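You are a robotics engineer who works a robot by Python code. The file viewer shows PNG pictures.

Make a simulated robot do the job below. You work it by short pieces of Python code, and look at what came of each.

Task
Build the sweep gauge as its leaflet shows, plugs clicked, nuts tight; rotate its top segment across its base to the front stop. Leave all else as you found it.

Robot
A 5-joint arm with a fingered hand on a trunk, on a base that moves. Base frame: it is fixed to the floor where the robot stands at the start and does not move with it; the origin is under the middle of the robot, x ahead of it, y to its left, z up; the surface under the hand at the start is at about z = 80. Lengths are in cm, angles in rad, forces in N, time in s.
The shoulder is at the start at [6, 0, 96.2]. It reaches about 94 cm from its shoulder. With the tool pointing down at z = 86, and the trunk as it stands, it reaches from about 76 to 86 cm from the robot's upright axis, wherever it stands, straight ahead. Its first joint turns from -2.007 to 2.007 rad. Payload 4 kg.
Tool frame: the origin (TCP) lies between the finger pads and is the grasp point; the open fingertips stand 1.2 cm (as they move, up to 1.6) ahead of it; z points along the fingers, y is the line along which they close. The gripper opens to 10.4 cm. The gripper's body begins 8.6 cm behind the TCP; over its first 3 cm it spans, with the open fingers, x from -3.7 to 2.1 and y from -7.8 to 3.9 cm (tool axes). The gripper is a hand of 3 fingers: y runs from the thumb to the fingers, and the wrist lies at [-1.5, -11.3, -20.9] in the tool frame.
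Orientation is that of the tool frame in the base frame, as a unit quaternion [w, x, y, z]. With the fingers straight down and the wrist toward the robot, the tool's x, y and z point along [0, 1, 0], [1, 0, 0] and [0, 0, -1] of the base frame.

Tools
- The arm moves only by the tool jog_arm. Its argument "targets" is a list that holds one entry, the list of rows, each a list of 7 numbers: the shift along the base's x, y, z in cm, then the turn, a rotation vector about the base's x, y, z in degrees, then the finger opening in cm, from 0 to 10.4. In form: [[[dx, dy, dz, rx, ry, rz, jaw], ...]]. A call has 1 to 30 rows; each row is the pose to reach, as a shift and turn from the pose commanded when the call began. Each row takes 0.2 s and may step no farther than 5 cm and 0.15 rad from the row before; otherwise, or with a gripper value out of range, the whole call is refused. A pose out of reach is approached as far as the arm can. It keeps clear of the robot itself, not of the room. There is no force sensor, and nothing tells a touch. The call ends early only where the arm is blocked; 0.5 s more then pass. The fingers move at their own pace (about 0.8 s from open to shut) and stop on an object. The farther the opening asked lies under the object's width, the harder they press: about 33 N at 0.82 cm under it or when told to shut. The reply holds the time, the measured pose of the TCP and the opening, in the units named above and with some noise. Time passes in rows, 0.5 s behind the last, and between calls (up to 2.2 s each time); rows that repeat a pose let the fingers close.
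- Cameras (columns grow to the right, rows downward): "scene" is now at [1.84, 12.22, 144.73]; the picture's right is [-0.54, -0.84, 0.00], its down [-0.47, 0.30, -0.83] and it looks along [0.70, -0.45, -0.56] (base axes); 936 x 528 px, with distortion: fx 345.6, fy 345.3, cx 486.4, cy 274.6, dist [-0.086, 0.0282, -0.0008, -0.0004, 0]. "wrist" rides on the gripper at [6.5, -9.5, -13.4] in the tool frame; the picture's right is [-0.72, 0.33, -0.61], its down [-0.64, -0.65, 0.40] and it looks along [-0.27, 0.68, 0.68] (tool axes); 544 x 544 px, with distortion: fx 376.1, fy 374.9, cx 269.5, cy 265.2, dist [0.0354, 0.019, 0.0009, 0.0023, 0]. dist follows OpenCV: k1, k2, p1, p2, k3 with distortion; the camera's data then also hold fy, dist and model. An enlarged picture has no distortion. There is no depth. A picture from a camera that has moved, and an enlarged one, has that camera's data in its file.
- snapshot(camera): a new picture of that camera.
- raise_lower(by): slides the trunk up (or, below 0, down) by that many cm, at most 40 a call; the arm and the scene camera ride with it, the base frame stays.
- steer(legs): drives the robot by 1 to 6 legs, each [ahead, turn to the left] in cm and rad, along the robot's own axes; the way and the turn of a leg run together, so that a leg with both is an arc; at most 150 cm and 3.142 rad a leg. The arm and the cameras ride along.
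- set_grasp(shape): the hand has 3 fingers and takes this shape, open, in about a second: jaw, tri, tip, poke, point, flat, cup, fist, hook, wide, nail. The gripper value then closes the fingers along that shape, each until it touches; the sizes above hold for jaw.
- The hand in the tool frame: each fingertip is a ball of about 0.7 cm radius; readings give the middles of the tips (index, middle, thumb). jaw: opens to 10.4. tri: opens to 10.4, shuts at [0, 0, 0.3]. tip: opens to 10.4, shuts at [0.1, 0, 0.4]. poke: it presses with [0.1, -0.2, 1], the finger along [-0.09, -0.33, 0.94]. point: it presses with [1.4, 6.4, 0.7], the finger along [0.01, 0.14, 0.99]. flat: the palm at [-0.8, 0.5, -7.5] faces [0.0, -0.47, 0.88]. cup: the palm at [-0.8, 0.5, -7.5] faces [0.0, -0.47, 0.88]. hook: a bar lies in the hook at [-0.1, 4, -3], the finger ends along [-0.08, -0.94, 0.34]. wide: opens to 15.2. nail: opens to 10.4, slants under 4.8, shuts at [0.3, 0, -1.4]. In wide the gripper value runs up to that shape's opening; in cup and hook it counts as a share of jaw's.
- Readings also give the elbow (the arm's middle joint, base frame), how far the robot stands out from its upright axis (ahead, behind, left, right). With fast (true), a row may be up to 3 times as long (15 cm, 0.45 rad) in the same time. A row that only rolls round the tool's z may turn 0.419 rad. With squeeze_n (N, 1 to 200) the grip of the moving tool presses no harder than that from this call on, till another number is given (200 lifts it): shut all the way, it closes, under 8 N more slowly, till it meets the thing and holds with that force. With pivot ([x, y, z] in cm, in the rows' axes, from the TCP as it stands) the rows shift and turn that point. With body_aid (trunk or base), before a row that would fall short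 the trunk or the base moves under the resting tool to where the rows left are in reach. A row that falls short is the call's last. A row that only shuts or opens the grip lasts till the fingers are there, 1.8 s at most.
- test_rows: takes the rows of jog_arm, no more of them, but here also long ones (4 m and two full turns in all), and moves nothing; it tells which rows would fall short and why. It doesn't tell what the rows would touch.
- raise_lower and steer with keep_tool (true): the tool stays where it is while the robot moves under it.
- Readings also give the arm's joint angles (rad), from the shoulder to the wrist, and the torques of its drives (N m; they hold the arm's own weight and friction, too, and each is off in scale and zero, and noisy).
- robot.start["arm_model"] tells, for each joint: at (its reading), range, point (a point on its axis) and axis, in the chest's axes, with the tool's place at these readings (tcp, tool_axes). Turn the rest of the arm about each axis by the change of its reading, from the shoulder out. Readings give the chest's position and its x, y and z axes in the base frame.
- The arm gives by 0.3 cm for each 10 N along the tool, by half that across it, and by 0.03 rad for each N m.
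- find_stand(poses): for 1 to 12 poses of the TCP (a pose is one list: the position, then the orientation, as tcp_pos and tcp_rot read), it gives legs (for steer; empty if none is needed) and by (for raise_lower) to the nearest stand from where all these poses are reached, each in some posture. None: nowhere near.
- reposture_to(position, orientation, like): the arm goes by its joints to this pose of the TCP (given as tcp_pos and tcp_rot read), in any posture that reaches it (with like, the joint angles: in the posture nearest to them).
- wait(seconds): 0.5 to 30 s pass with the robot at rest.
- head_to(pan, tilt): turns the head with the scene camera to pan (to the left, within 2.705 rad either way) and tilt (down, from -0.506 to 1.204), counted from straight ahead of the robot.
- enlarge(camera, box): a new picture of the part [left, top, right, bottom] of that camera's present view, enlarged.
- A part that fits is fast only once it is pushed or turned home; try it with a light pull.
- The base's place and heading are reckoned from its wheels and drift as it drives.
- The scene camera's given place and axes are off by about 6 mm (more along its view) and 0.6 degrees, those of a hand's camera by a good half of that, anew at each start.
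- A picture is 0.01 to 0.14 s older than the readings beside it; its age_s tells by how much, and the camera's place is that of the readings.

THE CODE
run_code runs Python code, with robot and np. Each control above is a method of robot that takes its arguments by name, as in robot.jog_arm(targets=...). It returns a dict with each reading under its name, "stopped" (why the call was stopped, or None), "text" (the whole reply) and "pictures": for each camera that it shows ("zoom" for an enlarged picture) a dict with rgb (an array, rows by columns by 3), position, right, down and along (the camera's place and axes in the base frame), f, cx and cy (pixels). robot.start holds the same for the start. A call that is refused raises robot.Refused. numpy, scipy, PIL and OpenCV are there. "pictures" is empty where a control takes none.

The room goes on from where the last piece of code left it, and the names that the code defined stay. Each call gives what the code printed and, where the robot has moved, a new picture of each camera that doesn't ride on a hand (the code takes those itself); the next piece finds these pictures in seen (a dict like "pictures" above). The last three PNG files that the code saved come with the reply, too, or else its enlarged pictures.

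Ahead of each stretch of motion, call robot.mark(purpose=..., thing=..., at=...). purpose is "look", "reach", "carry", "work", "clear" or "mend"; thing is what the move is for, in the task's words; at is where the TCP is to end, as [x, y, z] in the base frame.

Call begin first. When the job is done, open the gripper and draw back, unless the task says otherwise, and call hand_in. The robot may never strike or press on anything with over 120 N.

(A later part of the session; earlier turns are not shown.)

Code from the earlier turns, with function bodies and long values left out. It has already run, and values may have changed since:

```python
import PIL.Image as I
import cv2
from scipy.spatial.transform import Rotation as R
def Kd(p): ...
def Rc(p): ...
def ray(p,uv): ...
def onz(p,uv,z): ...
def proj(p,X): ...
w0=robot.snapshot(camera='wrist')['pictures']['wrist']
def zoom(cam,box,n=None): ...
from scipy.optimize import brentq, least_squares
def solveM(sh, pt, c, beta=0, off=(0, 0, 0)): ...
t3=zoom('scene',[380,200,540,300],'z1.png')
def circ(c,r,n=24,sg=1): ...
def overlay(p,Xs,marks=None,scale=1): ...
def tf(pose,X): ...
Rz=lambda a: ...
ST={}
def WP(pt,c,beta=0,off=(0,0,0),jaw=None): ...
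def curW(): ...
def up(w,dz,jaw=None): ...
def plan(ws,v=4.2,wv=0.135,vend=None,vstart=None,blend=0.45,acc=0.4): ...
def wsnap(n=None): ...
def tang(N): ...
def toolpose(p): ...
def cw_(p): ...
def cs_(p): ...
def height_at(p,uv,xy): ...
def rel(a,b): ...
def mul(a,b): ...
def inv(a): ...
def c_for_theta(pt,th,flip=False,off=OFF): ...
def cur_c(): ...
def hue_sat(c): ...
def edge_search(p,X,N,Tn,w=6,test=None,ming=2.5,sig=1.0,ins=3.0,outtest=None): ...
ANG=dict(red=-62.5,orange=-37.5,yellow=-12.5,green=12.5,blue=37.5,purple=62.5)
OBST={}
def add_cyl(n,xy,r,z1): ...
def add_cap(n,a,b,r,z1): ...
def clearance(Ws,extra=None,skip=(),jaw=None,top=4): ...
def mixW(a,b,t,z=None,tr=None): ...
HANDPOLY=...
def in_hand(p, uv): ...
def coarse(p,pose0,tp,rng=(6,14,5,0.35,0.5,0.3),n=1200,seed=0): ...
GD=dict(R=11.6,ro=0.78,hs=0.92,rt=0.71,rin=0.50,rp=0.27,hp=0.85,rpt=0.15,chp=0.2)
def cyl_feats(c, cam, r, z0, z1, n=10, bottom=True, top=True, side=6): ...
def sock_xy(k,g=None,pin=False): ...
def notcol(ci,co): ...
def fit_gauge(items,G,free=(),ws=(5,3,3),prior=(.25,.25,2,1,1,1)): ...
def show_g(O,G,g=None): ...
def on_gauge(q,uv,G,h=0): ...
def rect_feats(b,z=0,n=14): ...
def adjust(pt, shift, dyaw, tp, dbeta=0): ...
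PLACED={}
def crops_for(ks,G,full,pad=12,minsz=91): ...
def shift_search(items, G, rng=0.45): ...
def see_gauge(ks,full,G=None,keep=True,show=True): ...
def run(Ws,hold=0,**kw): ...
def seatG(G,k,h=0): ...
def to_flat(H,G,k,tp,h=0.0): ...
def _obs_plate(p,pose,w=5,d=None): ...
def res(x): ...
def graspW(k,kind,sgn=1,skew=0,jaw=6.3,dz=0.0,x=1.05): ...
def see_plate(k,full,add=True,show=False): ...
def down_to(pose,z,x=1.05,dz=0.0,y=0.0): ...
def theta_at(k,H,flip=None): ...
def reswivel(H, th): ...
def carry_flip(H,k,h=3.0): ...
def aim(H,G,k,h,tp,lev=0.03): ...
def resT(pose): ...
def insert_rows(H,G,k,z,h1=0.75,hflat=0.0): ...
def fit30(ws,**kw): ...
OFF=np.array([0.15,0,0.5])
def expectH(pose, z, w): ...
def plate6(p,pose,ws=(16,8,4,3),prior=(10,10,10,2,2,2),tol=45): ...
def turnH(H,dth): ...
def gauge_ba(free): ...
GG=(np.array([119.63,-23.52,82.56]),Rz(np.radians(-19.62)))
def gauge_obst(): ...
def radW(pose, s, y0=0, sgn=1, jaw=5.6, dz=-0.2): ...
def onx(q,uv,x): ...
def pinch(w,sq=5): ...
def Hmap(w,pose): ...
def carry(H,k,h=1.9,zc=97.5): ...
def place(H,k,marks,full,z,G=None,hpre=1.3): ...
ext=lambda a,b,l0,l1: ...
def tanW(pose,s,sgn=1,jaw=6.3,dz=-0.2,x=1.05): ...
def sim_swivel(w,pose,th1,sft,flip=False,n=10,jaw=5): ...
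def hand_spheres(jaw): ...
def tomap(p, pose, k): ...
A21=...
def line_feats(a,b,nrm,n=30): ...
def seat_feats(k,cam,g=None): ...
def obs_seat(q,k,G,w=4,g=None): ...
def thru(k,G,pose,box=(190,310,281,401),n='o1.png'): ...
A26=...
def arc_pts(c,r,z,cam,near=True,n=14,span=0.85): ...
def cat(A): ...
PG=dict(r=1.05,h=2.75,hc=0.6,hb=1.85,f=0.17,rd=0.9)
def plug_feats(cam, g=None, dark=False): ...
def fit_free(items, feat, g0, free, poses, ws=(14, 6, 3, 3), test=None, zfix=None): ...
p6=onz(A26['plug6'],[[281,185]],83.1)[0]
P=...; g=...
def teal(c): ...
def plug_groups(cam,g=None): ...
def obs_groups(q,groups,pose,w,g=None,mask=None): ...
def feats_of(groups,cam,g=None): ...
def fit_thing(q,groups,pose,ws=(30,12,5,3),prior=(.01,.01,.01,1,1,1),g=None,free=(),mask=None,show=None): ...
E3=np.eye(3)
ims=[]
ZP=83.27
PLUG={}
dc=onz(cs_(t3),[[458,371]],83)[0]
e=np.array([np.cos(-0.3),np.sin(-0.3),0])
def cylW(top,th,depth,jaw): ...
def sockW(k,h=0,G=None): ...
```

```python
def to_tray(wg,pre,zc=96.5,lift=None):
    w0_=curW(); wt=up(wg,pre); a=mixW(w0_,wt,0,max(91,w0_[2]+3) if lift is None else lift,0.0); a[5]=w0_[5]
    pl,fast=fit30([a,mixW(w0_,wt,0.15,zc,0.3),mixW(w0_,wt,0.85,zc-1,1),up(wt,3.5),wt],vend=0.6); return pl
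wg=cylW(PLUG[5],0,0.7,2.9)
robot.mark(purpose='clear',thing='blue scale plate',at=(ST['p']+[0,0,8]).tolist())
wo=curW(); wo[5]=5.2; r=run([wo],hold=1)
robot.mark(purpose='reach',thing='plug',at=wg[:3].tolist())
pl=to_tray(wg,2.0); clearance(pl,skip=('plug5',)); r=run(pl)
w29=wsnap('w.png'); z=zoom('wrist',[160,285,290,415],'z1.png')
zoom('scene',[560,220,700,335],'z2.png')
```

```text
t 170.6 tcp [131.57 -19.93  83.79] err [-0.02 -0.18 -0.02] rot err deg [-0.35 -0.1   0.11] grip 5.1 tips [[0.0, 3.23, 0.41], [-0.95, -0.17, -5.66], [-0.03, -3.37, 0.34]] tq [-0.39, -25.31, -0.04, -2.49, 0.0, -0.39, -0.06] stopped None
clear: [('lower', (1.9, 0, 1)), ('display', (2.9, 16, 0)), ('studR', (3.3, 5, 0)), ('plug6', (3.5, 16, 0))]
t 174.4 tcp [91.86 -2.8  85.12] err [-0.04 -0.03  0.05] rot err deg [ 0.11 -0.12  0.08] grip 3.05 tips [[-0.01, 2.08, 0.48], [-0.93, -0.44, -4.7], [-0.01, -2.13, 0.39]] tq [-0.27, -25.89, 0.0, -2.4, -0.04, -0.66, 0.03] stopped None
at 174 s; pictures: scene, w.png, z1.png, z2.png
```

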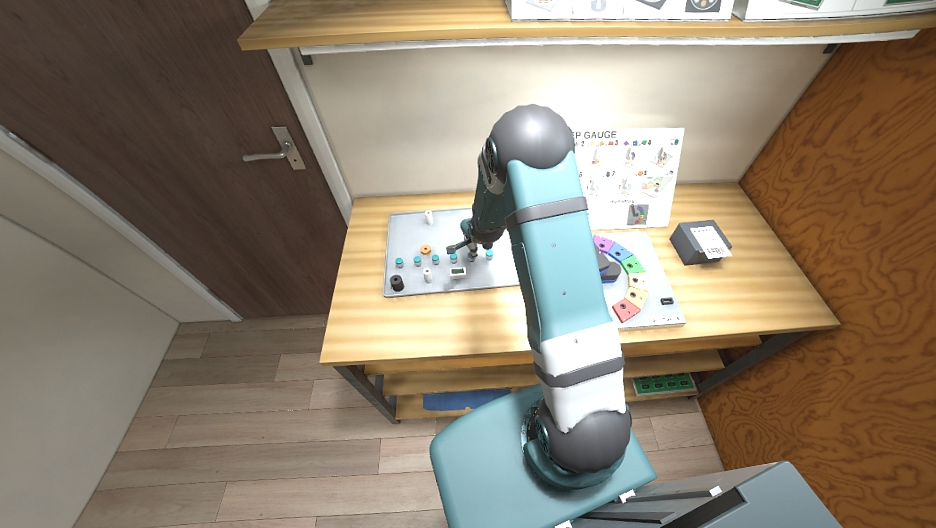

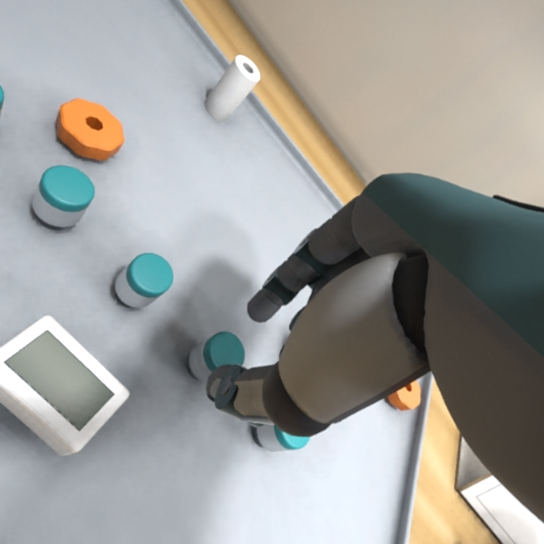

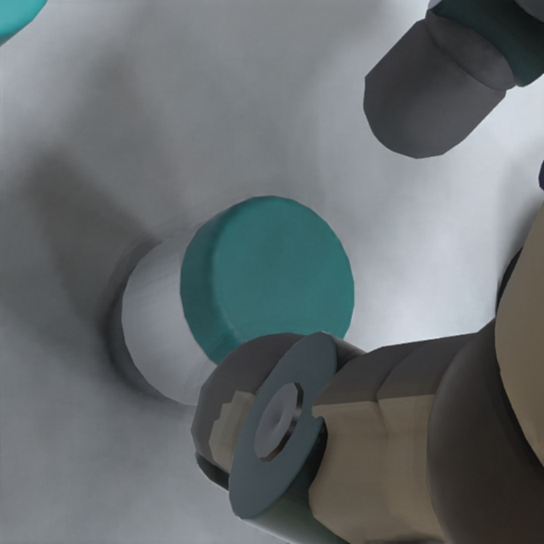

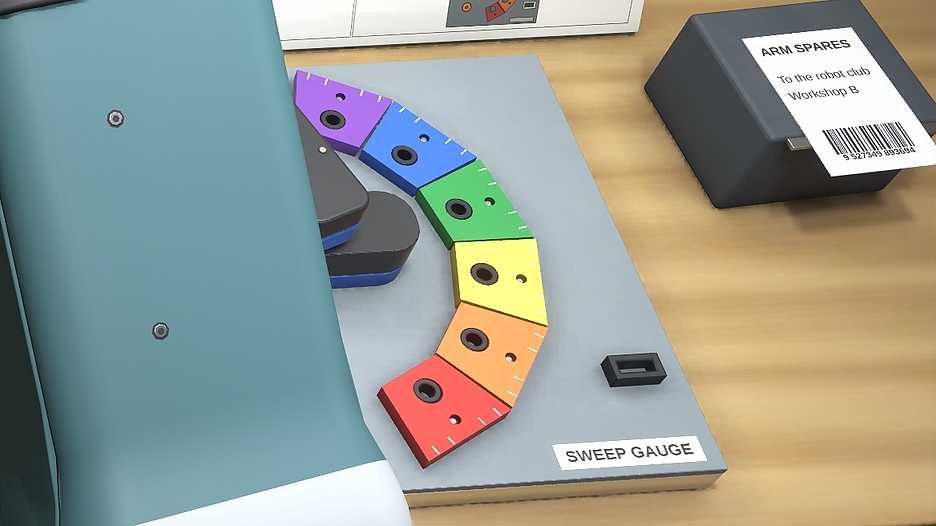

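```python
HP_WIDE=HANDPOLY.copy()
def set_mask(jaw):
    global HANDPOLY
    if jaw>4.2: HANDPOLY=HP_WIDE; return
    t=(3.05-jaw)*np.array([8,-9.5]); i=(3.05-jaw)*np.array([-5.5,9])
    HANDPOLY=np.array([(544,150),(380,168),(300,236),*(np.array([(262,283),(243,303),(248,322),(262,326),(282,312)])+i),(303,293),(285,335),(277,352),*(np.array([(248,364),(238,361),(224,361),(204,376),(203,398),(215,411)])+t),(262,428),(325,438),(430,378),(544,520)],'f4')
set_mask(3.05)
D29=cw_(zoom('wrist',[0,305,150,455]))
Pl,_=fit_thing(cw_(z),plug_groups,(PLUG[5],E3),g=PG,ws=(16,6,3),prior=(.01,.01,.01,1,1,.1),show='o2.png'); print(Pl[0]-PLUG[5],fit_thing.info,toolpose(z)[0]-ST['p'])
print('plug in tool',rel(toolpose(z),Pl)[0])
robot.mark(purpose='reach',thing='plug',at=wg[:3].tolist())
Hg=expectH(Pl,z,wg); print(Hg[0])
r=pinch(wg,sq=12); set_mask(2.0)
def heldT(H,groups,g,box=(165,280,285,400),prior=(2,2,2,.5,.5,.3),n='o1.png',ws=(24,10,4,3)):
    z=zoom('wrist',box); tp=toolpose(z); P_,_=fit_thing(cw_(z),groups,mul(tp,H),g=g,ws=ws,prior=prior,show=n); H=rel(tp,P_); e,k,sd=fit_thing.info
    print('thing',P_[0],'axis',np.degrees(P_[1][:2,2]),'in tool',H[0],'e %.2f n %d'%(e,k),'sd',sd[:2],sd[3:6]); return H,P_,z
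Hp,Pl,z=heldT(Hg,plug_groups,PG)
```

```text
[ 0.03 -0.07 -0.12] (np.float64(0.17463716142674013), 58, array([0.01, 0.01, 0.01, 0.01, 0.01, 0.02])) [-0.07 -0.02 -0.14]
plug in tool [ 0.05 -0.17  1.78]
[ 0.04 -0.17 -0.22]
t 176.4 tcp [92.05 -2.72 83.17] err [0.15 0.05 0.1 ] rot err deg [ 0.1  -0.23  0.08] grip 1.76 tips [[0.06, 1.54, 0.37], [-0.83, -0.4, -4.89], [-0.01, -1.6, 0.27]] tq [-0.32, -25.51, -0.26, -2.67, 0.0, -0.76, 0.02] stopped None
thing [91.79 -2.73 83.14] axis [-1.01  0.35] in tool [ 0.17 -0.08 -0.25] e 0.18 n 40 sd [0.35 0.18] [0.01 0.01 0.02]
at 176 s; pictures: scene, o2.png, o1.png
```

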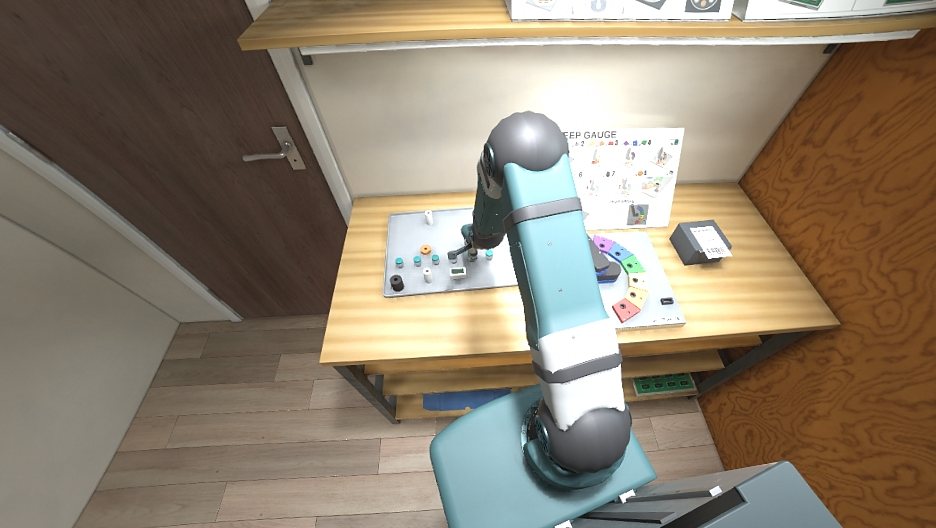

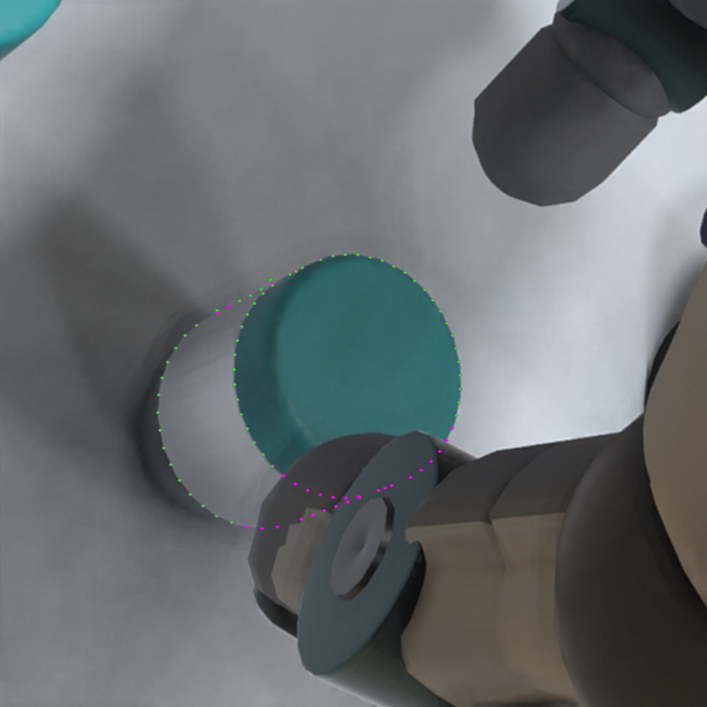

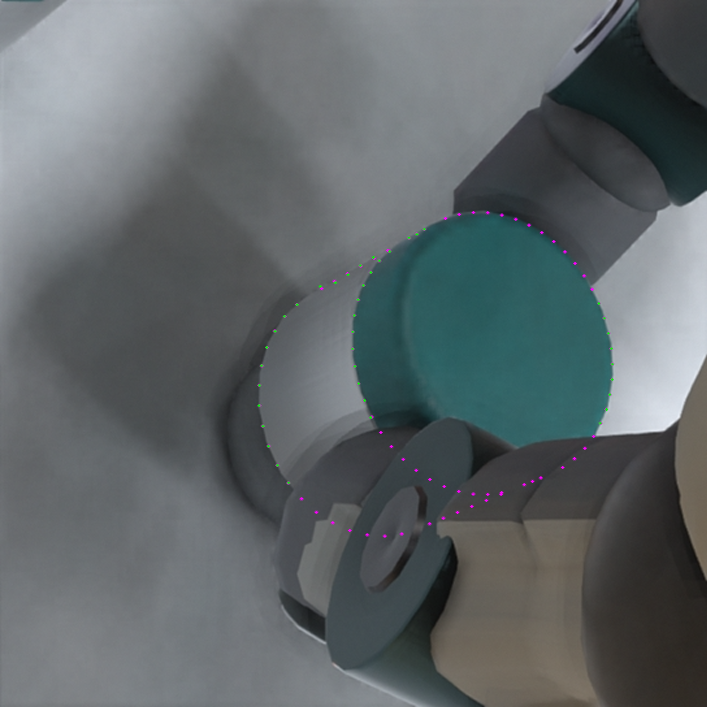

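```python
def thumb_mask(q,uv):
    v=ray(q,uv)@Rc(q); K,d=Kd(w0); u=cv2.projectPoints(v,np.zeros(3),np.zeros(3),K,d)[0].reshape(-1,2)
    poly=np.vstack([[(544,150),(380,168),(320,240)],HANDPOLY[8:]]).astype('f4')
    return np.array([cv2.pointPolygonTest(poly,(float(a),float(b)),False)>=0 for a,b in u])
def heldT(H,groups,g,box=(165,280,285,400),prior=(2,2,2,.5,.5,.3),n='o1.png',ws=(24,10,4,3)):
    z=zoom('wrist',box); tp=toolpose(z); P_,_=fit_thing(cw_(z),groups,mul(tp,H),g=g,ws=ws,prior=prior,show=n,mask=thumb_mask); H=rel(tp,P_); e,k,sd=fit_thing.info
    print('thing',P_[0],'axis',np.degrees(P_[1][:2,2]),'in tool',H[0],'e %.2f n %d'%(e,k),'sd',sd[:2],sd[3:6]); return H,P_,z
robot.mark(purpose='carry',thing='plug',at=sockW('red',1.8).tolist())
r=run(plan([up(curW(),2.5)],vstart=0.4))
Hp,Pl,z=heldT(Hp,plug_groups,PG,box=(150,275,280,405))
zoom('scene',[440,225,510,285],'z1.png')
```

```text
t 177.5 tcp [91.91 -2.61 85.4 ] err [ 0.01  0.16 -0.17] rot err deg [ 0.1  -0.23  0.08] grip 1.73 tips [[0.06, 1.54, 0.37], [-0.78, -0.26, -5.82], [-0.01, -1.6, 0.27]] tq [-0.25, -26.2, 0.07, -2.89, -0.02, -0.57, 0.03] stopped None
thing [91.71 -2.69 85.67] axis [-1.18  0.01] in tool [ 0.16 -0.07 -0.28] e 0.15 n 49 sd [0.32 0.19] [0.01 0.01 0.02]
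at 177 s; pictures: scene, o1.png, z1.png
```

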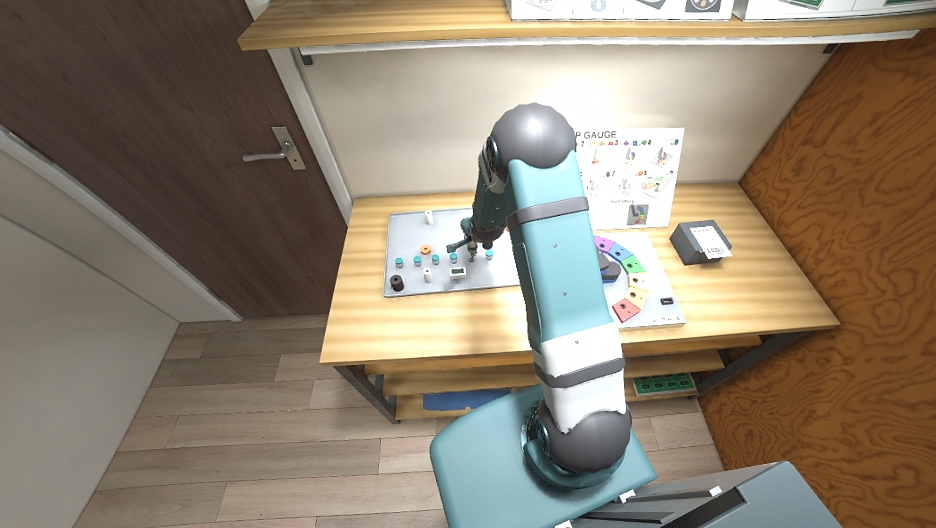

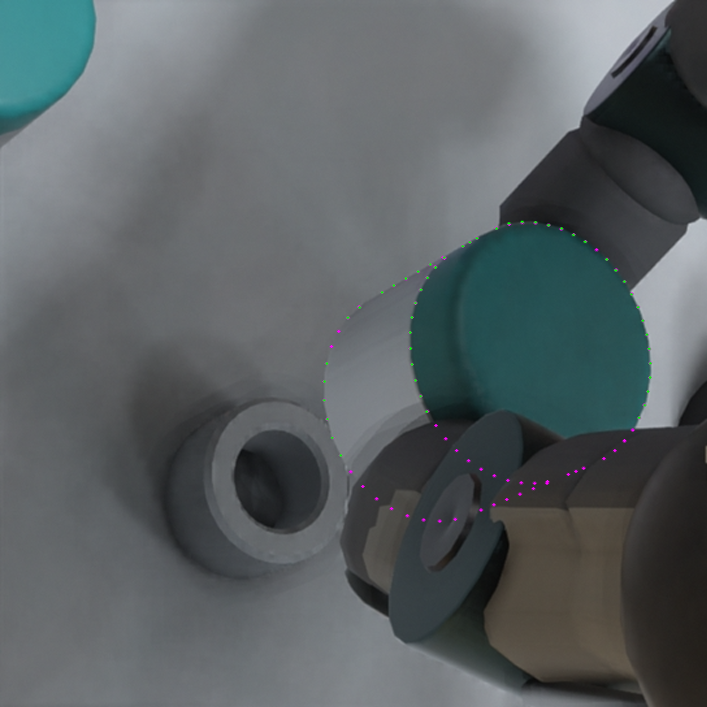

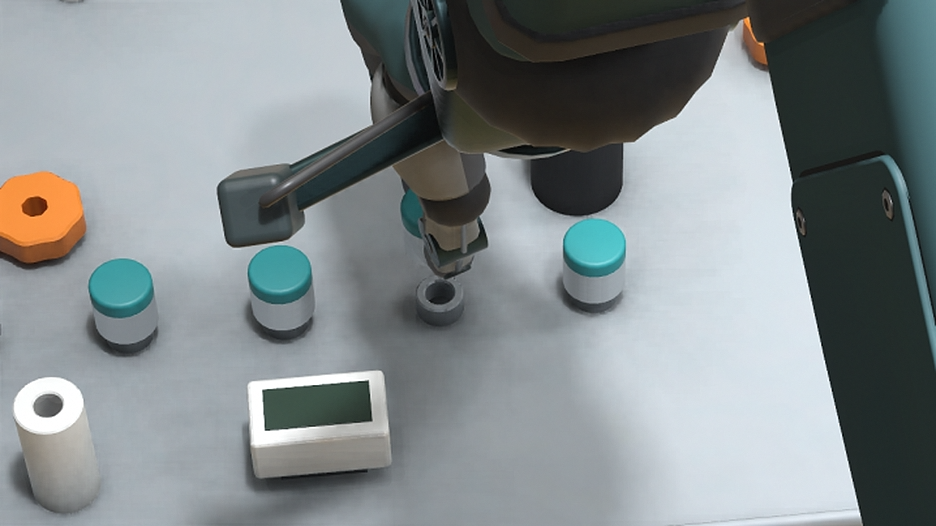

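```python
def thingW(H,top,th):
    # tool pose with lean th that puts the held thing's origin at top
    c=c_for_theta(np.array(top),th,False,OFF)
    for i in range(3):
        p,M,t=solveM(ST['sh'],top,c,0,H[0]); c+=(th-t)*1.3
    return WP(top,c,off=H[0],jaw=ST['jaw'])
def lean(): return solveM(ST['sh'],ST['p']+ST['M']@OFF,cur_c(),0,OFF)[2]
def to_gauge(wt,zc=96.5,pre=3):
    w0_=curW(); pl,fast=fit30([mixW(w0_,wt,0,max(90,w0_[2]+3),0.0),mixW(w0_,wt,0.2,zc,0.5),mixW(w0_,wt,0.95,max(zc,wt[2]+pre+0.5),1),up(wt,pre),wt],vend=0.5); return pl
stem=lambda H:tf(H,[[0,0,-2.9],[1,0,-2],[-1,0,-2],[0,1,-2],[0,-1,-2]])
OBST.pop('plug5'); 
wt=thingW(Hp,sockW('red',3.35),0); pl=to_gauge(wt); clearance(pl,stem(Hp),jaw=2); r=run(pl)
w30=wsnap('w.png'); Hp,Pl,z=heldT(Hp,plug_groups,PG)
```

```text
clear: [('studF', (3.5, 9, 0)), ('plug4', (4.0, 0, 19)), ('plug6', (4.1, 0, 18)), ('display', (4.6, 0, 0))]
t 181.4 tcp [121.46 -34.87  86.72] err [0.1  0.15 0.09] rot err deg [ 0.02  0.26 -0.04] grip 1.78 tips [[0.06, 1.54, 0.37], [-0.77, -0.34, -5.86], [0.16, -1.57, 0.12]] tq [-0.22, -17.99, -0.13, -1.62, -0.02, -0.67, -0.04] stopped None
thing [121.3  -34.71  86.96] axis [1.04 1.1 ] in tool [ 0.21 -0.01 -0.34] e 0.18 n 48 sd [0.25 0.33] [0.02 0.   0.02]
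at 181 s; pictures: scene, w.png, o1.png
```

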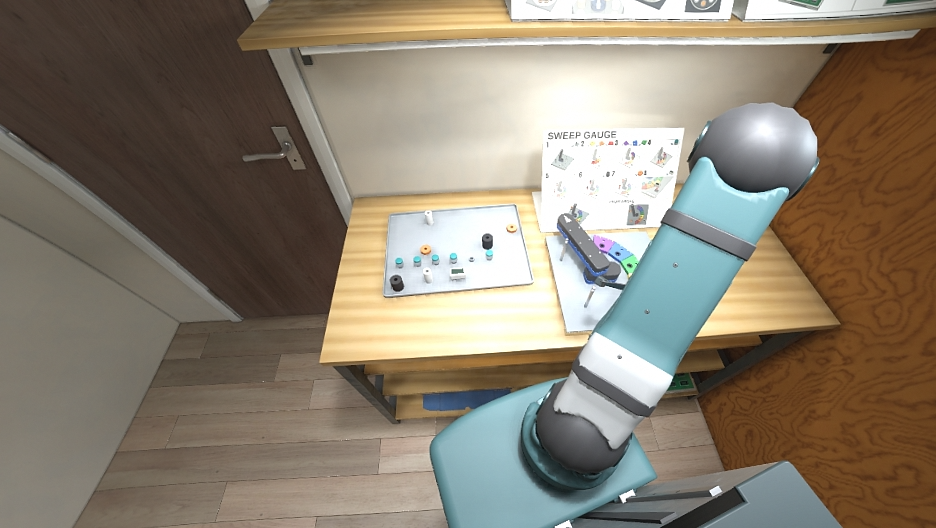

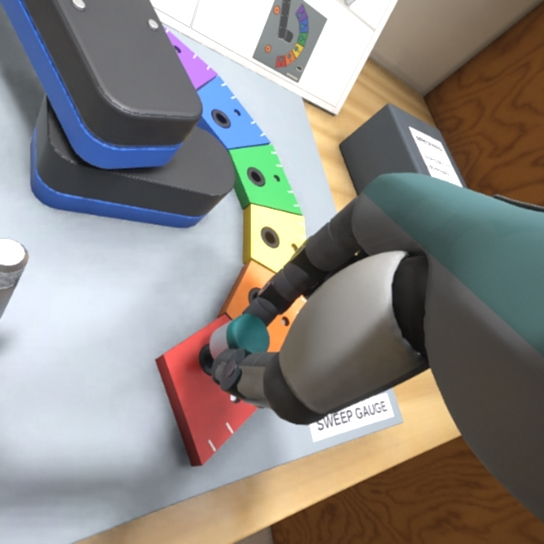

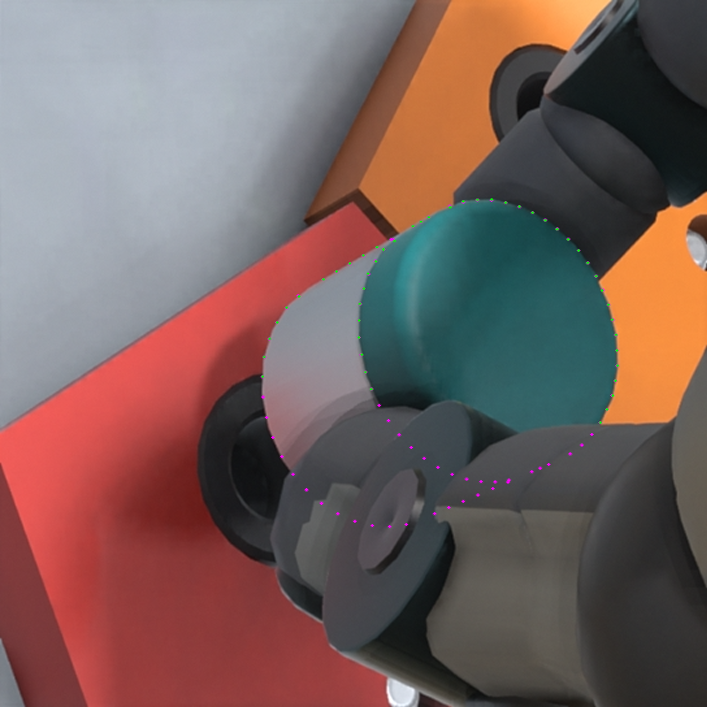

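```python
_sf3=seat_feats
def seat_feats(k,cam,g=None):
    g=g or GD
    if k.startswith('top '):
        c=sock_xy(k[4:],g); X,N=circ((*c,g['hs']),g['rin'],24,-1); X2,N2=circ((*c,g['hs']),g['rt'],24,1); X=np.vstack([X,X2]); N=np.vstack([N,N2]); return X,N,tang(N)
    if k=='edge front': return line_feats((-8,-g['yr'],0),(20,-g['yr'],0),(0,-1,0),50)
    return _sf3(k,cam,g)
def visible_marks(full,G,cands):
    out=[]
    for k in cands:
        X=tf(G,seat_feats(k,tf(inv(G),[full['position']])[0])[0]); q=cw_(full); uv=proj(q,X); front=((X-q['position'])@q['along'])>3
        m=front&(uv>4).all(1)&(uv<540).all(1); 
        if m.any(): m[m]&=~in_hand(q,uv[m])
        if m.mean()>(0.6 if k.startswith('top') else 0.25): out.append(k)
    return out
def aim_stem(H,G,k,tp,L=2.75):
    P_=rel(G,mul(tp,H)); tip=tf(P_,[[0,0,-L]])[0]-[*sock_xy(k),GD['hs']]; top=P_[0]-[*sock_xy(k),GD['hs']]
    print('stem tip off',tip.round(3),'top',top.round(3),'gap under body %.2f'%(top[2]-2.0),'tilt',np.degrees(P_[1][:2,2]))
    return tf(mul(tp,H),[[0,0,-L]])[0],G[1]@tip,top[2]-2.0
mk=visible_marks(w30,GG,['top yellow','top green','top blue','top orange','label','edge front','edge right']); print(mk)
G30=see_gauge(mk,w30,keep=False); tipw,off,gap=aim_stem(Hp,G30,'red',toolpose(z))
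I.fromarray(overlay(cw_(z),[tf(G30,seat_feats('top red',None)[0]),tf(G30,seat_feats('top orange',None)[0])],scale=1.4)).save('o1.png')
```

```text
['top yellow', 'top green', 'top blue', 'label', 'edge front', 'edge right']
gauge [119.55 -23.54  82.5 ] [  0.14  -0.02 -19.52] e 0.12 n [36, 36, 37, 25, 33, 26] sd [0.017, 0.023, 0.02, 0.004, 0.005, 0.006]
stem tip off [0.04 0.2  0.71] top [0.07 0.27 3.46] gap under body 1.46 tilt [0.63 1.53]
at 181 s; pictures: o1.png
```

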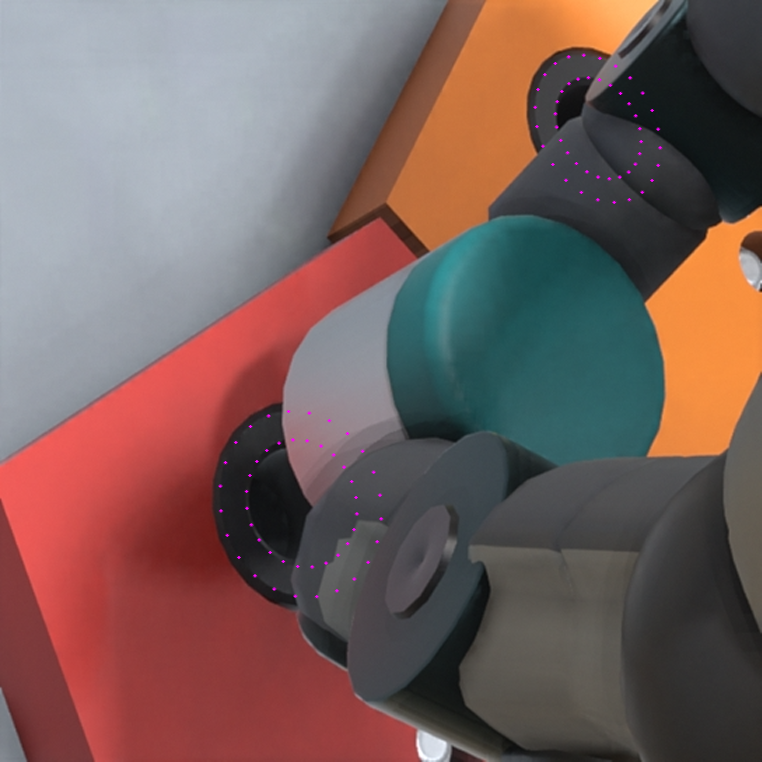

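```python
def shiftW(d):
    w=curW(); c=cur_c(); p0=ST['p']+ST['M']@OFF; th=lean(); b=-np.degrees(np.arcsin(ST['M'][2,1]))
    w[:3]+=np.array(d); return w
def look_plug(H,G,k,mk,n=None):
    full=wsnap(); H,P_,z=heldT(H,plug_groups,PG,n=n,ws=(12,5,3)); G=see_gauge(mk,full,G,show=False,keep=False); tipw,off,gap=aim_stem(H,G,k,toolpose(z)); return H,G,off,gap
wa=shiftW([-off[0]*0.9,-off[1]*0.9,-(gap-1.0)]); wb=up(wa,-0.55)
r=run([mixW(curW(),wa,0.7),wa,wa,up(wa,-0.2),up(wa,-0.4),wb])
Hp,G30,off,gap=look_plug(Hp,G30,'red',mk,'o1.png')
```

```text
t 183.1 tcp [121.3  -35.14  85.93] err [0.04 0.04 0.31] rot err deg [-0.15 -0.04 -0.08] grip 1.72 tips [[0.02, 1.45, 0.41], [-0.77, -0.34, -5.86], [-0.12, -1.55, 0.26]] tq [0.53, -14.56, -0.06, 0.09, -0.03, 0.15, -0.2] stopped None
thing [121.18 -35.    86.37] axis [1.21 1.61] in tool [ 0.2  -0.04 -0.48] e 0.18 n 44 sd [0.3  0.32] [0.02 0.   0.03]
gauge [119.54 -23.51  82.54] [  0.07  -0.01 -19.58] e 0.14 n [35, 35, 35, 19, 36, 25] sd [0.016, 0.024, 0.021, 0.004, 0.005, 0.006]
stem tip off [ 0.05 -0.16  0.07] top [ 0.08 -0.06  2.82] gap under body 0.82 tilt [0.61 1.99]
at 183 s; pictures: scene, o1.png
```

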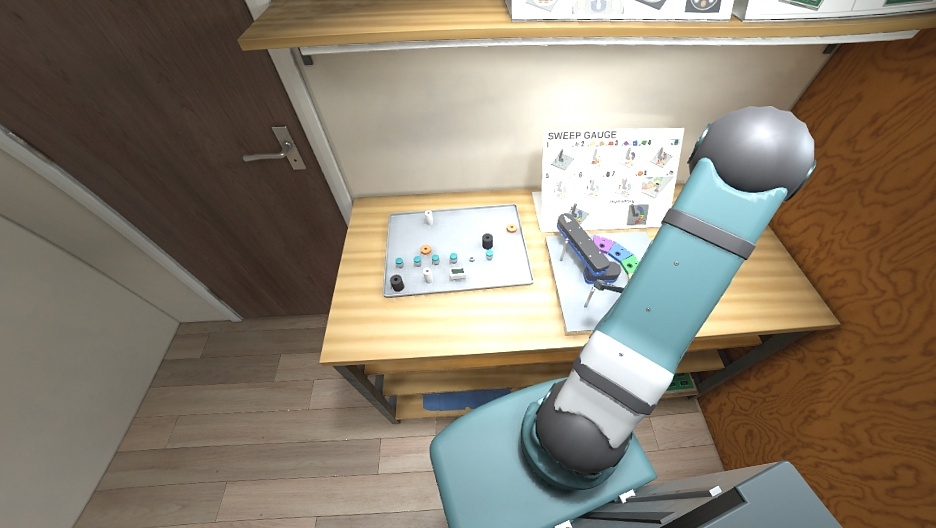

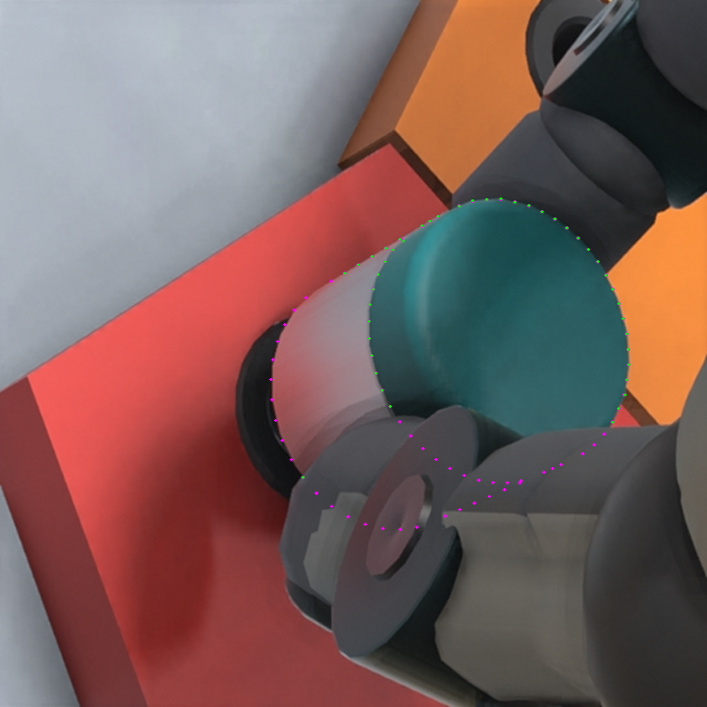

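```python
_pg=plug_groups
def plug_groups(cam,g=None):
    A=_pg(cam,g); gr=lambda a,b:hue_sat(a)[1]<0.5 and not teal(a) and a.mean()>65 and not teal(b) and np.abs(a-b).max()>8
    return A[:3]+[(A[3][0],gr),(A[4][0],gr)]
robot.mark(purpose='mend',thing='plug',at=sockW('red',1.8).tolist())
Hp,G30,off,gap=look_plug(Hp,G30,'red',mk)
wa=shiftW([-off[0]*0.7,-off[1]*0.7,0.55]); r=run([up(curW(),0.5),wa])
Hp,G30,off,gap=look_plug(Hp,G30,'red',mk,'o1.png')
```

```text
thing [121.2  -35.    86.35] axis [0.95 1.77] in tool [ 0.19 -0.03 -0.45] e 0.23 n 53 sd [0.24 0.25] [0.02 0.   0.02]
gauge [119.54 -23.51  82.54] [  0.08  -0.01 -19.58] e 0.15 n [36, 36, 36, 19, 36, 26] sd [0.017, 0.023, 0.021, 0.004, 0.005, 0.006]
stem tip off [ 0.08 -0.15  0.06] top [ 0.1  -0.05  2.8 ] gap under body 0.80 tilt [0.32 2.06]
t 183.7 tcp [121.25 -35.01  86.11] err [ 0.    0.05 -0.06] rot err deg [ 0.02  0.26 -0.17] grip 1.68 tips [[0.02, 1.45, 0.41], [-0.77, -0.34, -5.86], [-0.12, -1.55, 0.26]] tq [-0.32, -19.75, -0.11, -1.47, -0.01, -0.62, 0.0] stopped None
thing [121.15 -35.    86.37] axis [0.45 1.61] in tool [ 0.17 -0.05 -0.36] e 0.19 n 55 sd [0.23 0.24] [0.01 0.   0.02]
gauge [119.55 -23.62  82.46] [ -0.04  -0.04 -19.61] e 0.12 n [37, 36, 36, 21, 37, 26] sd [0.016, 0.023, 0.02, 0.004, 0.005, 0.005]
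stem tip off [ 0.01 -0.05  0.14] top [0.01 0.03 2.88] gap under body 0.88 tilt [-0.08  1.63]
at 184 s; pictures: scene, o1.png
```

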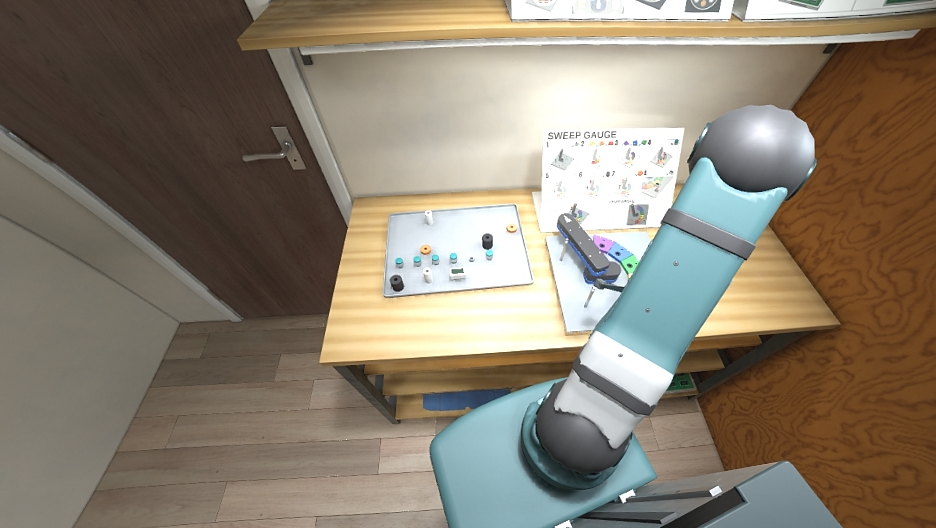

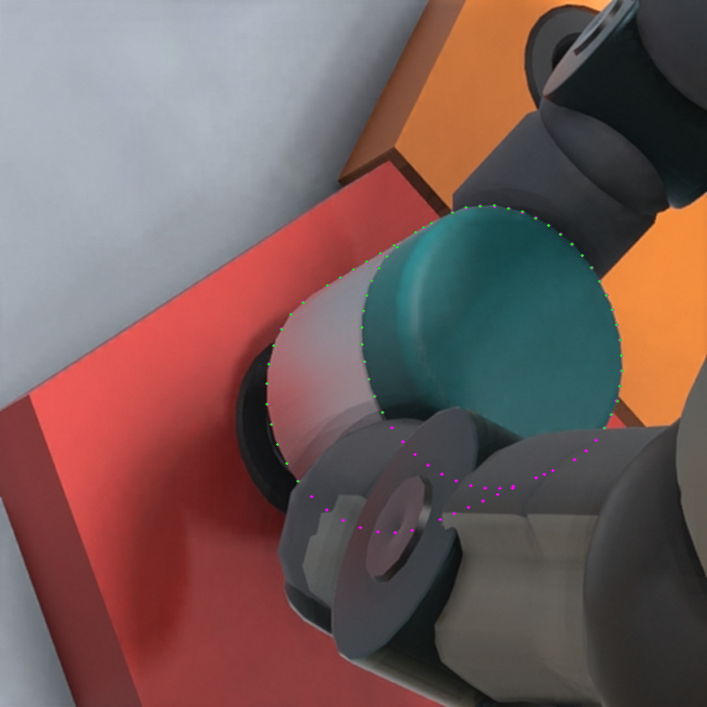

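```python
robot.mark(purpose='work',thing='plug',at=sockW('red',1.8).tolist())
wa=shiftW([-off[0]*0.6,-off[1]*0.6,-0.6]); w0_=curW()
r=run([mixW(w0_,wa,t) for t in(.33,.66,1)])
Hp,G30,off,gap=look_plug(Hp,G30,'red',mk,'o1.png')
```

```text
t 184.6 tcp [121.37 -34.95  85.6 ] err [0.12 0.08 0.03] rot err deg [ 0.07  0.36 -0.21] grip 1.68 tips [[0.02, 1.45, 0.41], [-0.77, -0.34, -5.86], [-0.12, -1.55, 0.26]] tq [-0.35, -19.95, -0.22, -1.35, -0.02, -0.75, 0.01] stopped None
thing [121.38 -34.9   85.88] axis [0.7  1.58] in tool [ 0.17 -0.05 -0.35] e 0.24 n 49 sd [0.24 0.29] [0.02 0.   0.02]
gauge [119.7  -23.61  82.5 ] [  0.03  -0.03 -19.45] e 0.13 n [36, 36, 37, 25, 36, 26] sd [0.016, 0.023, 0.02, 0.004, 0.005, 0.005]
stem tip off [ 0.02  0.04 -0.39] top [0.03 0.12 2.36] gap under body 0.36 tilt [0.16 1.75]
at 185 s; pictures: scene, o1.png
```

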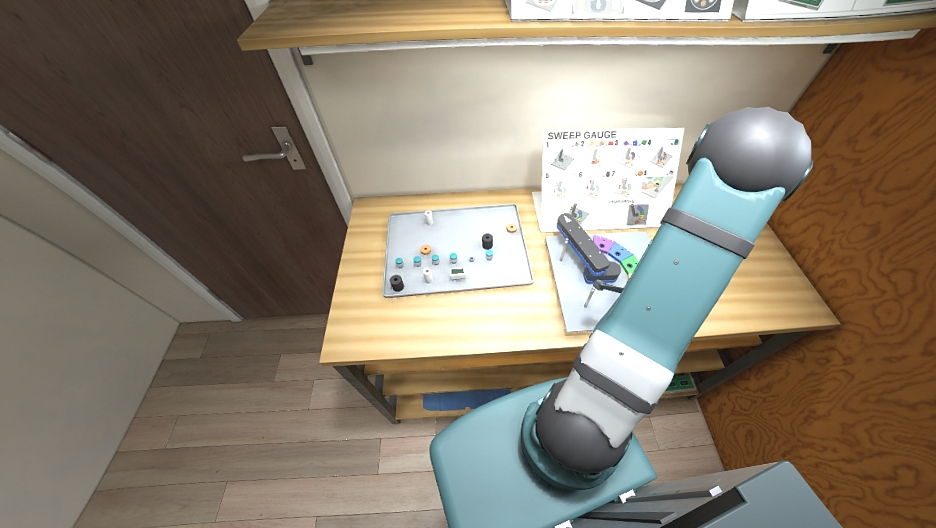

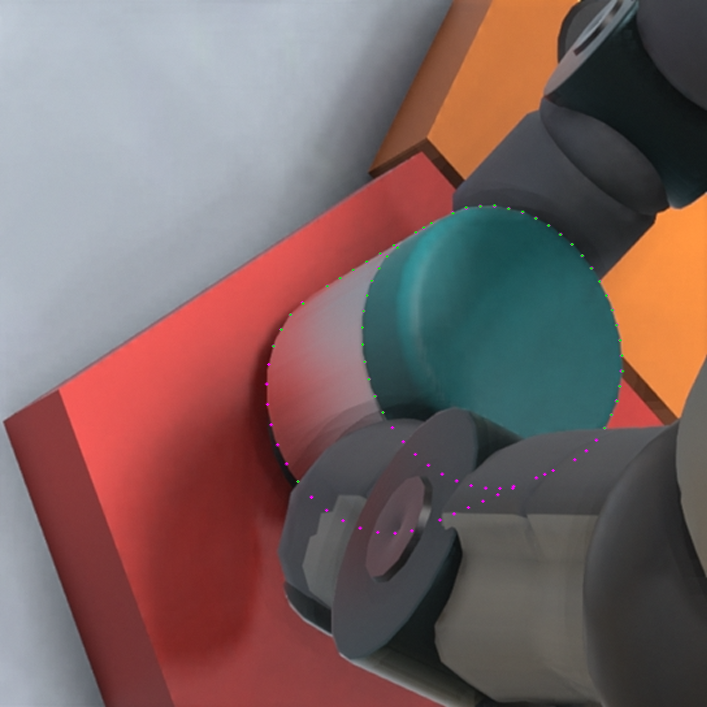

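```python
import inspect
Hp,G31,off,gap=look_plug(Hp,G30,'red',mk,n='o1.png')
full=wsnap('w.png')
print(OBST.keys())
```

```text
thing [121.38 -34.9   85.88] axis [0.7  1.57] in tool [ 0.17 -0.05 -0.36] e 0.22 n 49 sd [0.24 0.29] [0.02 0.   0.02]
gauge [119.7 -23.6  82.5] [  0.02  -0.05 -19.47] e 0.12 n [36, 36, 37, 25, 35, 25] sd [0.016, 0.023, 0.021, 0.004, 0.005, 0.005]
stem tip off [ 0.02  0.04 -0.39] top [0.03 0.12 2.36] gap under body 0.36 tilt [0.19 1.74]
dict_keys(['studF', 'studR', 'lower', 'top', 'box', 'leaf0', 'leaf1', 'leaf2', 'plug1', 'plug2', 'plug3', 'plug4', 'plug6', 'spacer1', 'spacer2', 'roller1', 'roller2', 'nut1', 'nut2', 'display', 'rimF', 'rimR', 'rimB', 'rimL'])
at 185 s; pictures: o1.png, w.png
```

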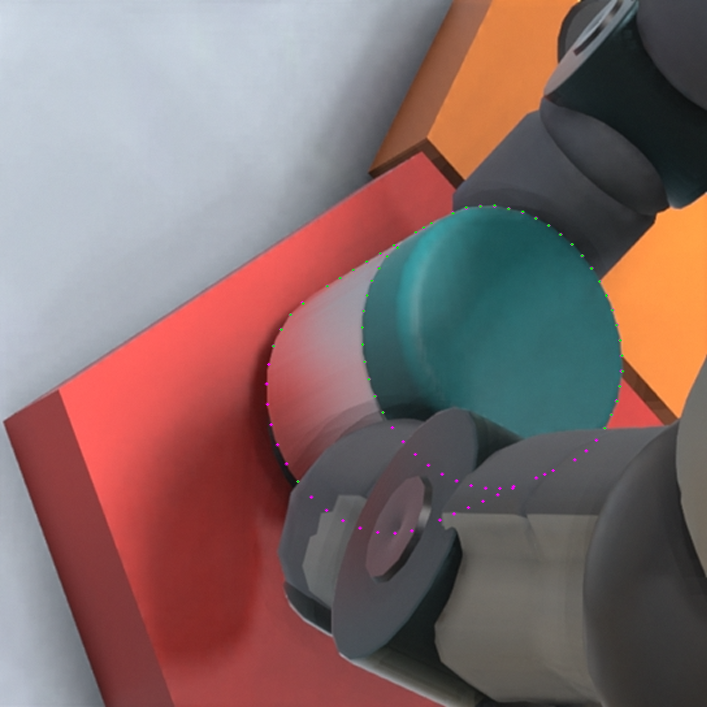

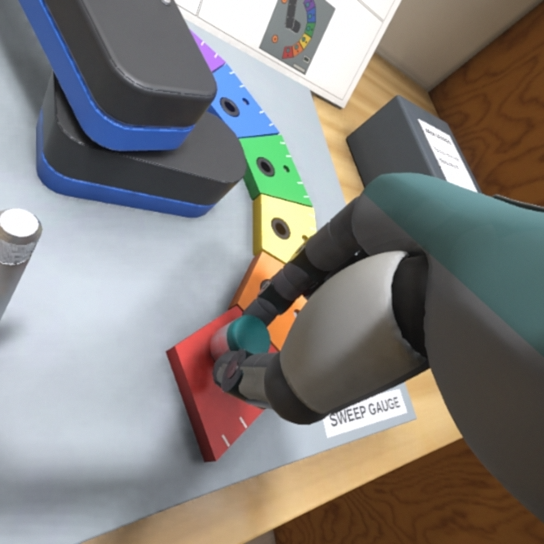

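```python
robot.mark(purpose='work',thing='plug',at=[float(x) for x in ST['p']-[0,0,0.8]])
w=curW()
r=run([up(w,-0.15),up(w,-0.4),up(w,-0.62),up(w,-0.8)],squeeze_n=25)
Hp2,G31,off,gap=look_plug(Hp,G31,'red',mk,n='o1.png')
```

```text
t 185.6 tcp [121.26 -34.98  85.21] err [0.01 0.05 0.44] rot err deg [-0.05 -0.1  -0.27] grip 1.58 tips [[-0.02, 1.37, 0.33], [-0.77, -0.34, -5.86], [-0.04, -1.41, 0.18]] tq [-0.47, -13.59, 0.14, -0.68, -0.04, 0.0, -0.04] stopped None
thing [121.19 -34.95  85.45] axis [0.91 1.2 ] in tool [ 0.15 -0.   -0.46] e 0.25 n 45 sd [0.29 0.59] [0.04 0.   0.05]
gauge [119.58 -23.6   82.43] [  0.11   0.01 -19.66] e 0.10 n [34, 36, 37, 26, 36, 26] sd [0.015, 0.022, 0.021, 0.004, 0.005, 0.005]
stem tip off [ 0.   -0.01 -0.74] top [0.03 0.07 2.01] gap under body 0.01 tilt [0.45 1.55]
at 186 s; pictures: scene, o1.png
```

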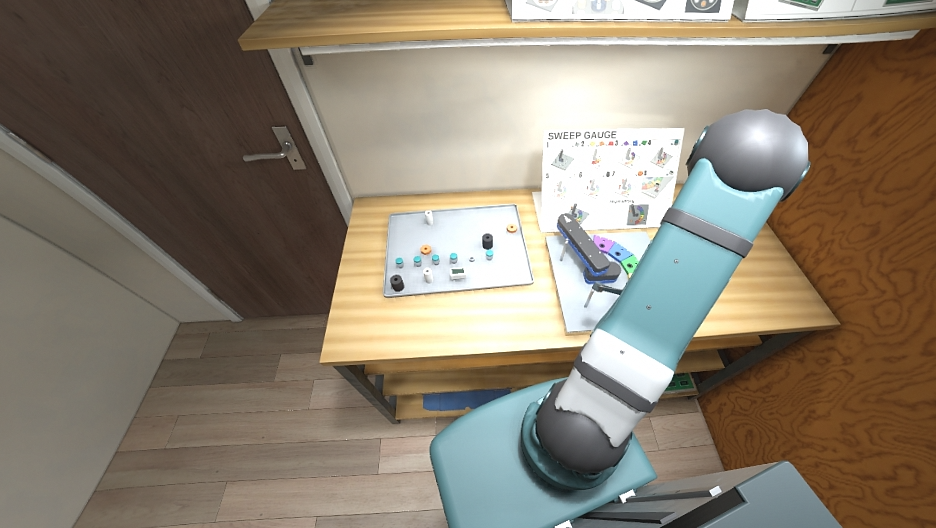

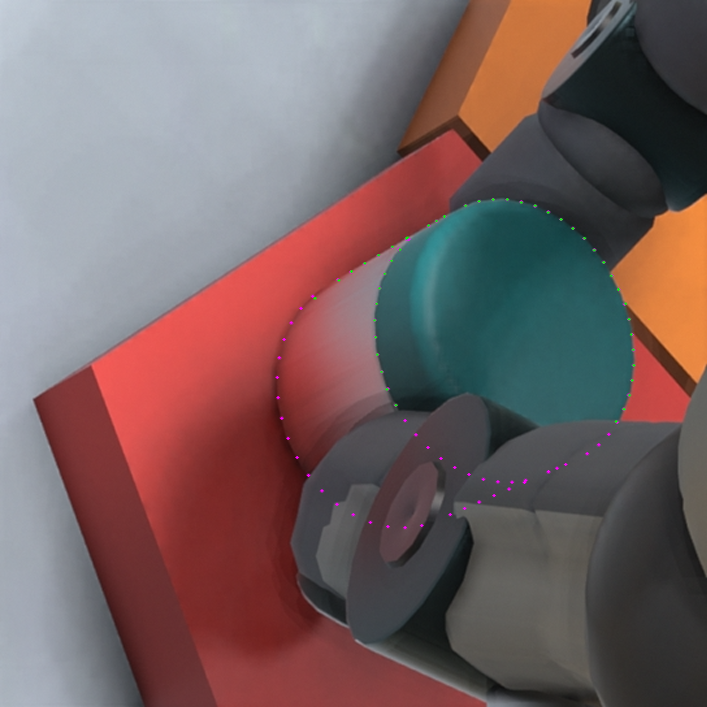

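```python
w=curW()
r=run([up(w,0.35),up(w,0.68)],squeeze_n=25)
Hp3,G31,off,gap=look_plug(Hp2,G31,'red',mk,n='o1.png')
```

```text
t 186.3 tcp [121.19 -35.03  85.26] err [-0.06 -0.   -0.19] rot err deg [-0.08  0.31 -0.11] grip 1.5 tips [[0.01, 1.39, 0.42], [-0.77, -0.34, -5.86], [-0.02, -1.47, 0.18]] tq [0.47, -21.56, -0.07, -1.51, -0.04, -0.9, -0.02] stopped None
thing [121.17 -34.91  85.51] axis [-0.24  0.17] in tool [ 0.16 -0.03 -0.35] e 0.20 n 44 sd [0.26 0.62] [0.03 0.   0.04]
gauge [119.59 -23.53  82.47] [  0.09  -0.08 -19.53] e 0.11 n [36, 36, 37, 25, 36, 26] sd [0.015, 0.022, 0.02, 0.004, 0.005, 0.005]
stem tip off [-0.01  0.01 -0.72] top [-0.02  0.01  2.03] gap under body 0.03 tilt [-0.21  0.17]
at 186 s; pictures: scene, o1.png
```

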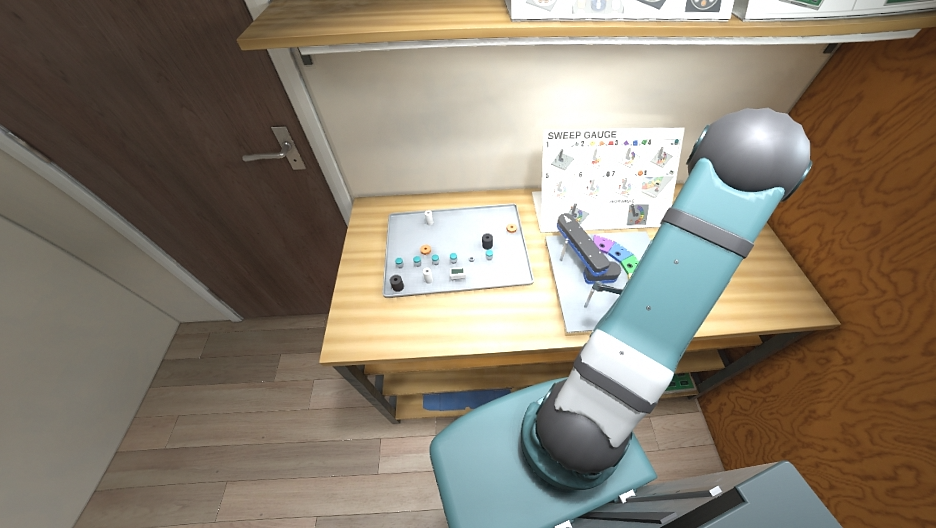

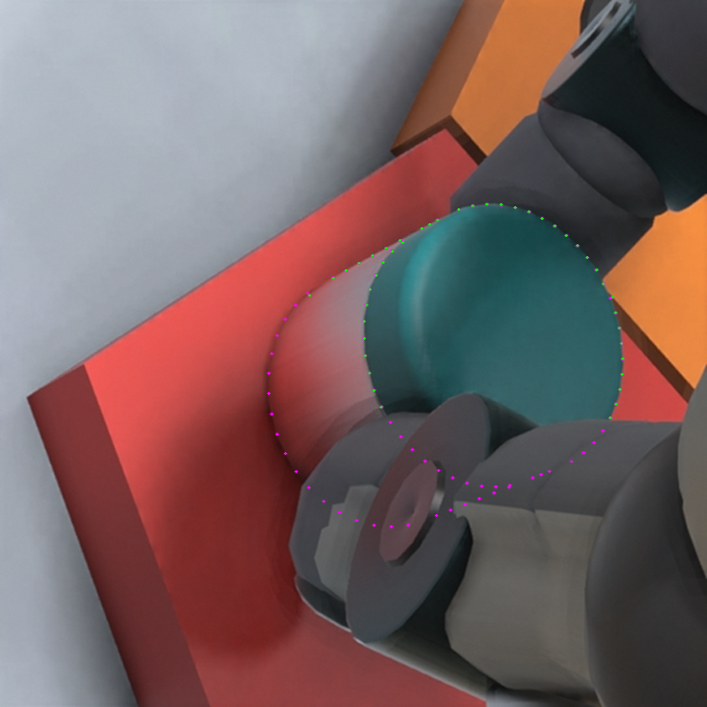

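```python
w=curW()
r=run([up(w,0.18)],squeeze_n=25)
Hp3,G31,off,gap=look_plug(Hp3,G31,'red',mk,n='o1.png')
```

```text
t 186.8 tcp [121.36 -34.98  85.7 ] err [0.11 0.05 0.07] rot err deg [-0.04  0.16 -0.11] grip 1.49 tips [[0.01, 1.39, 0.42], [-0.77, -0.34, -5.86], [0.04, -1.36, 0.19]] tq [-0.19, -19.08, -0.14, -1.2, 0.0, -0.44, 0.0] stopped None
thing [121.22 -34.94  86.  ] axis [1.09 0.84] in tool [ 0.15 -0.01 -0.42] e 0.23 n 50 sd [0.22 0.27] [0.02 0.   0.02]
gauge [119.64 -23.55  82.49] [  0.14  -0.07 -19.62] e 0.13 n [36, 36, 37, 24, 38, 26] sd [0.015, 0.023, 0.019, 0.004, 0.005, 0.005]
stem tip off [-0.03 -0.05 -0.24] top [0.01 0.01 2.51] gap under body 0.51 tilt [0.82 1.3 ]
at 187 s; pictures: scene, o1.png
```

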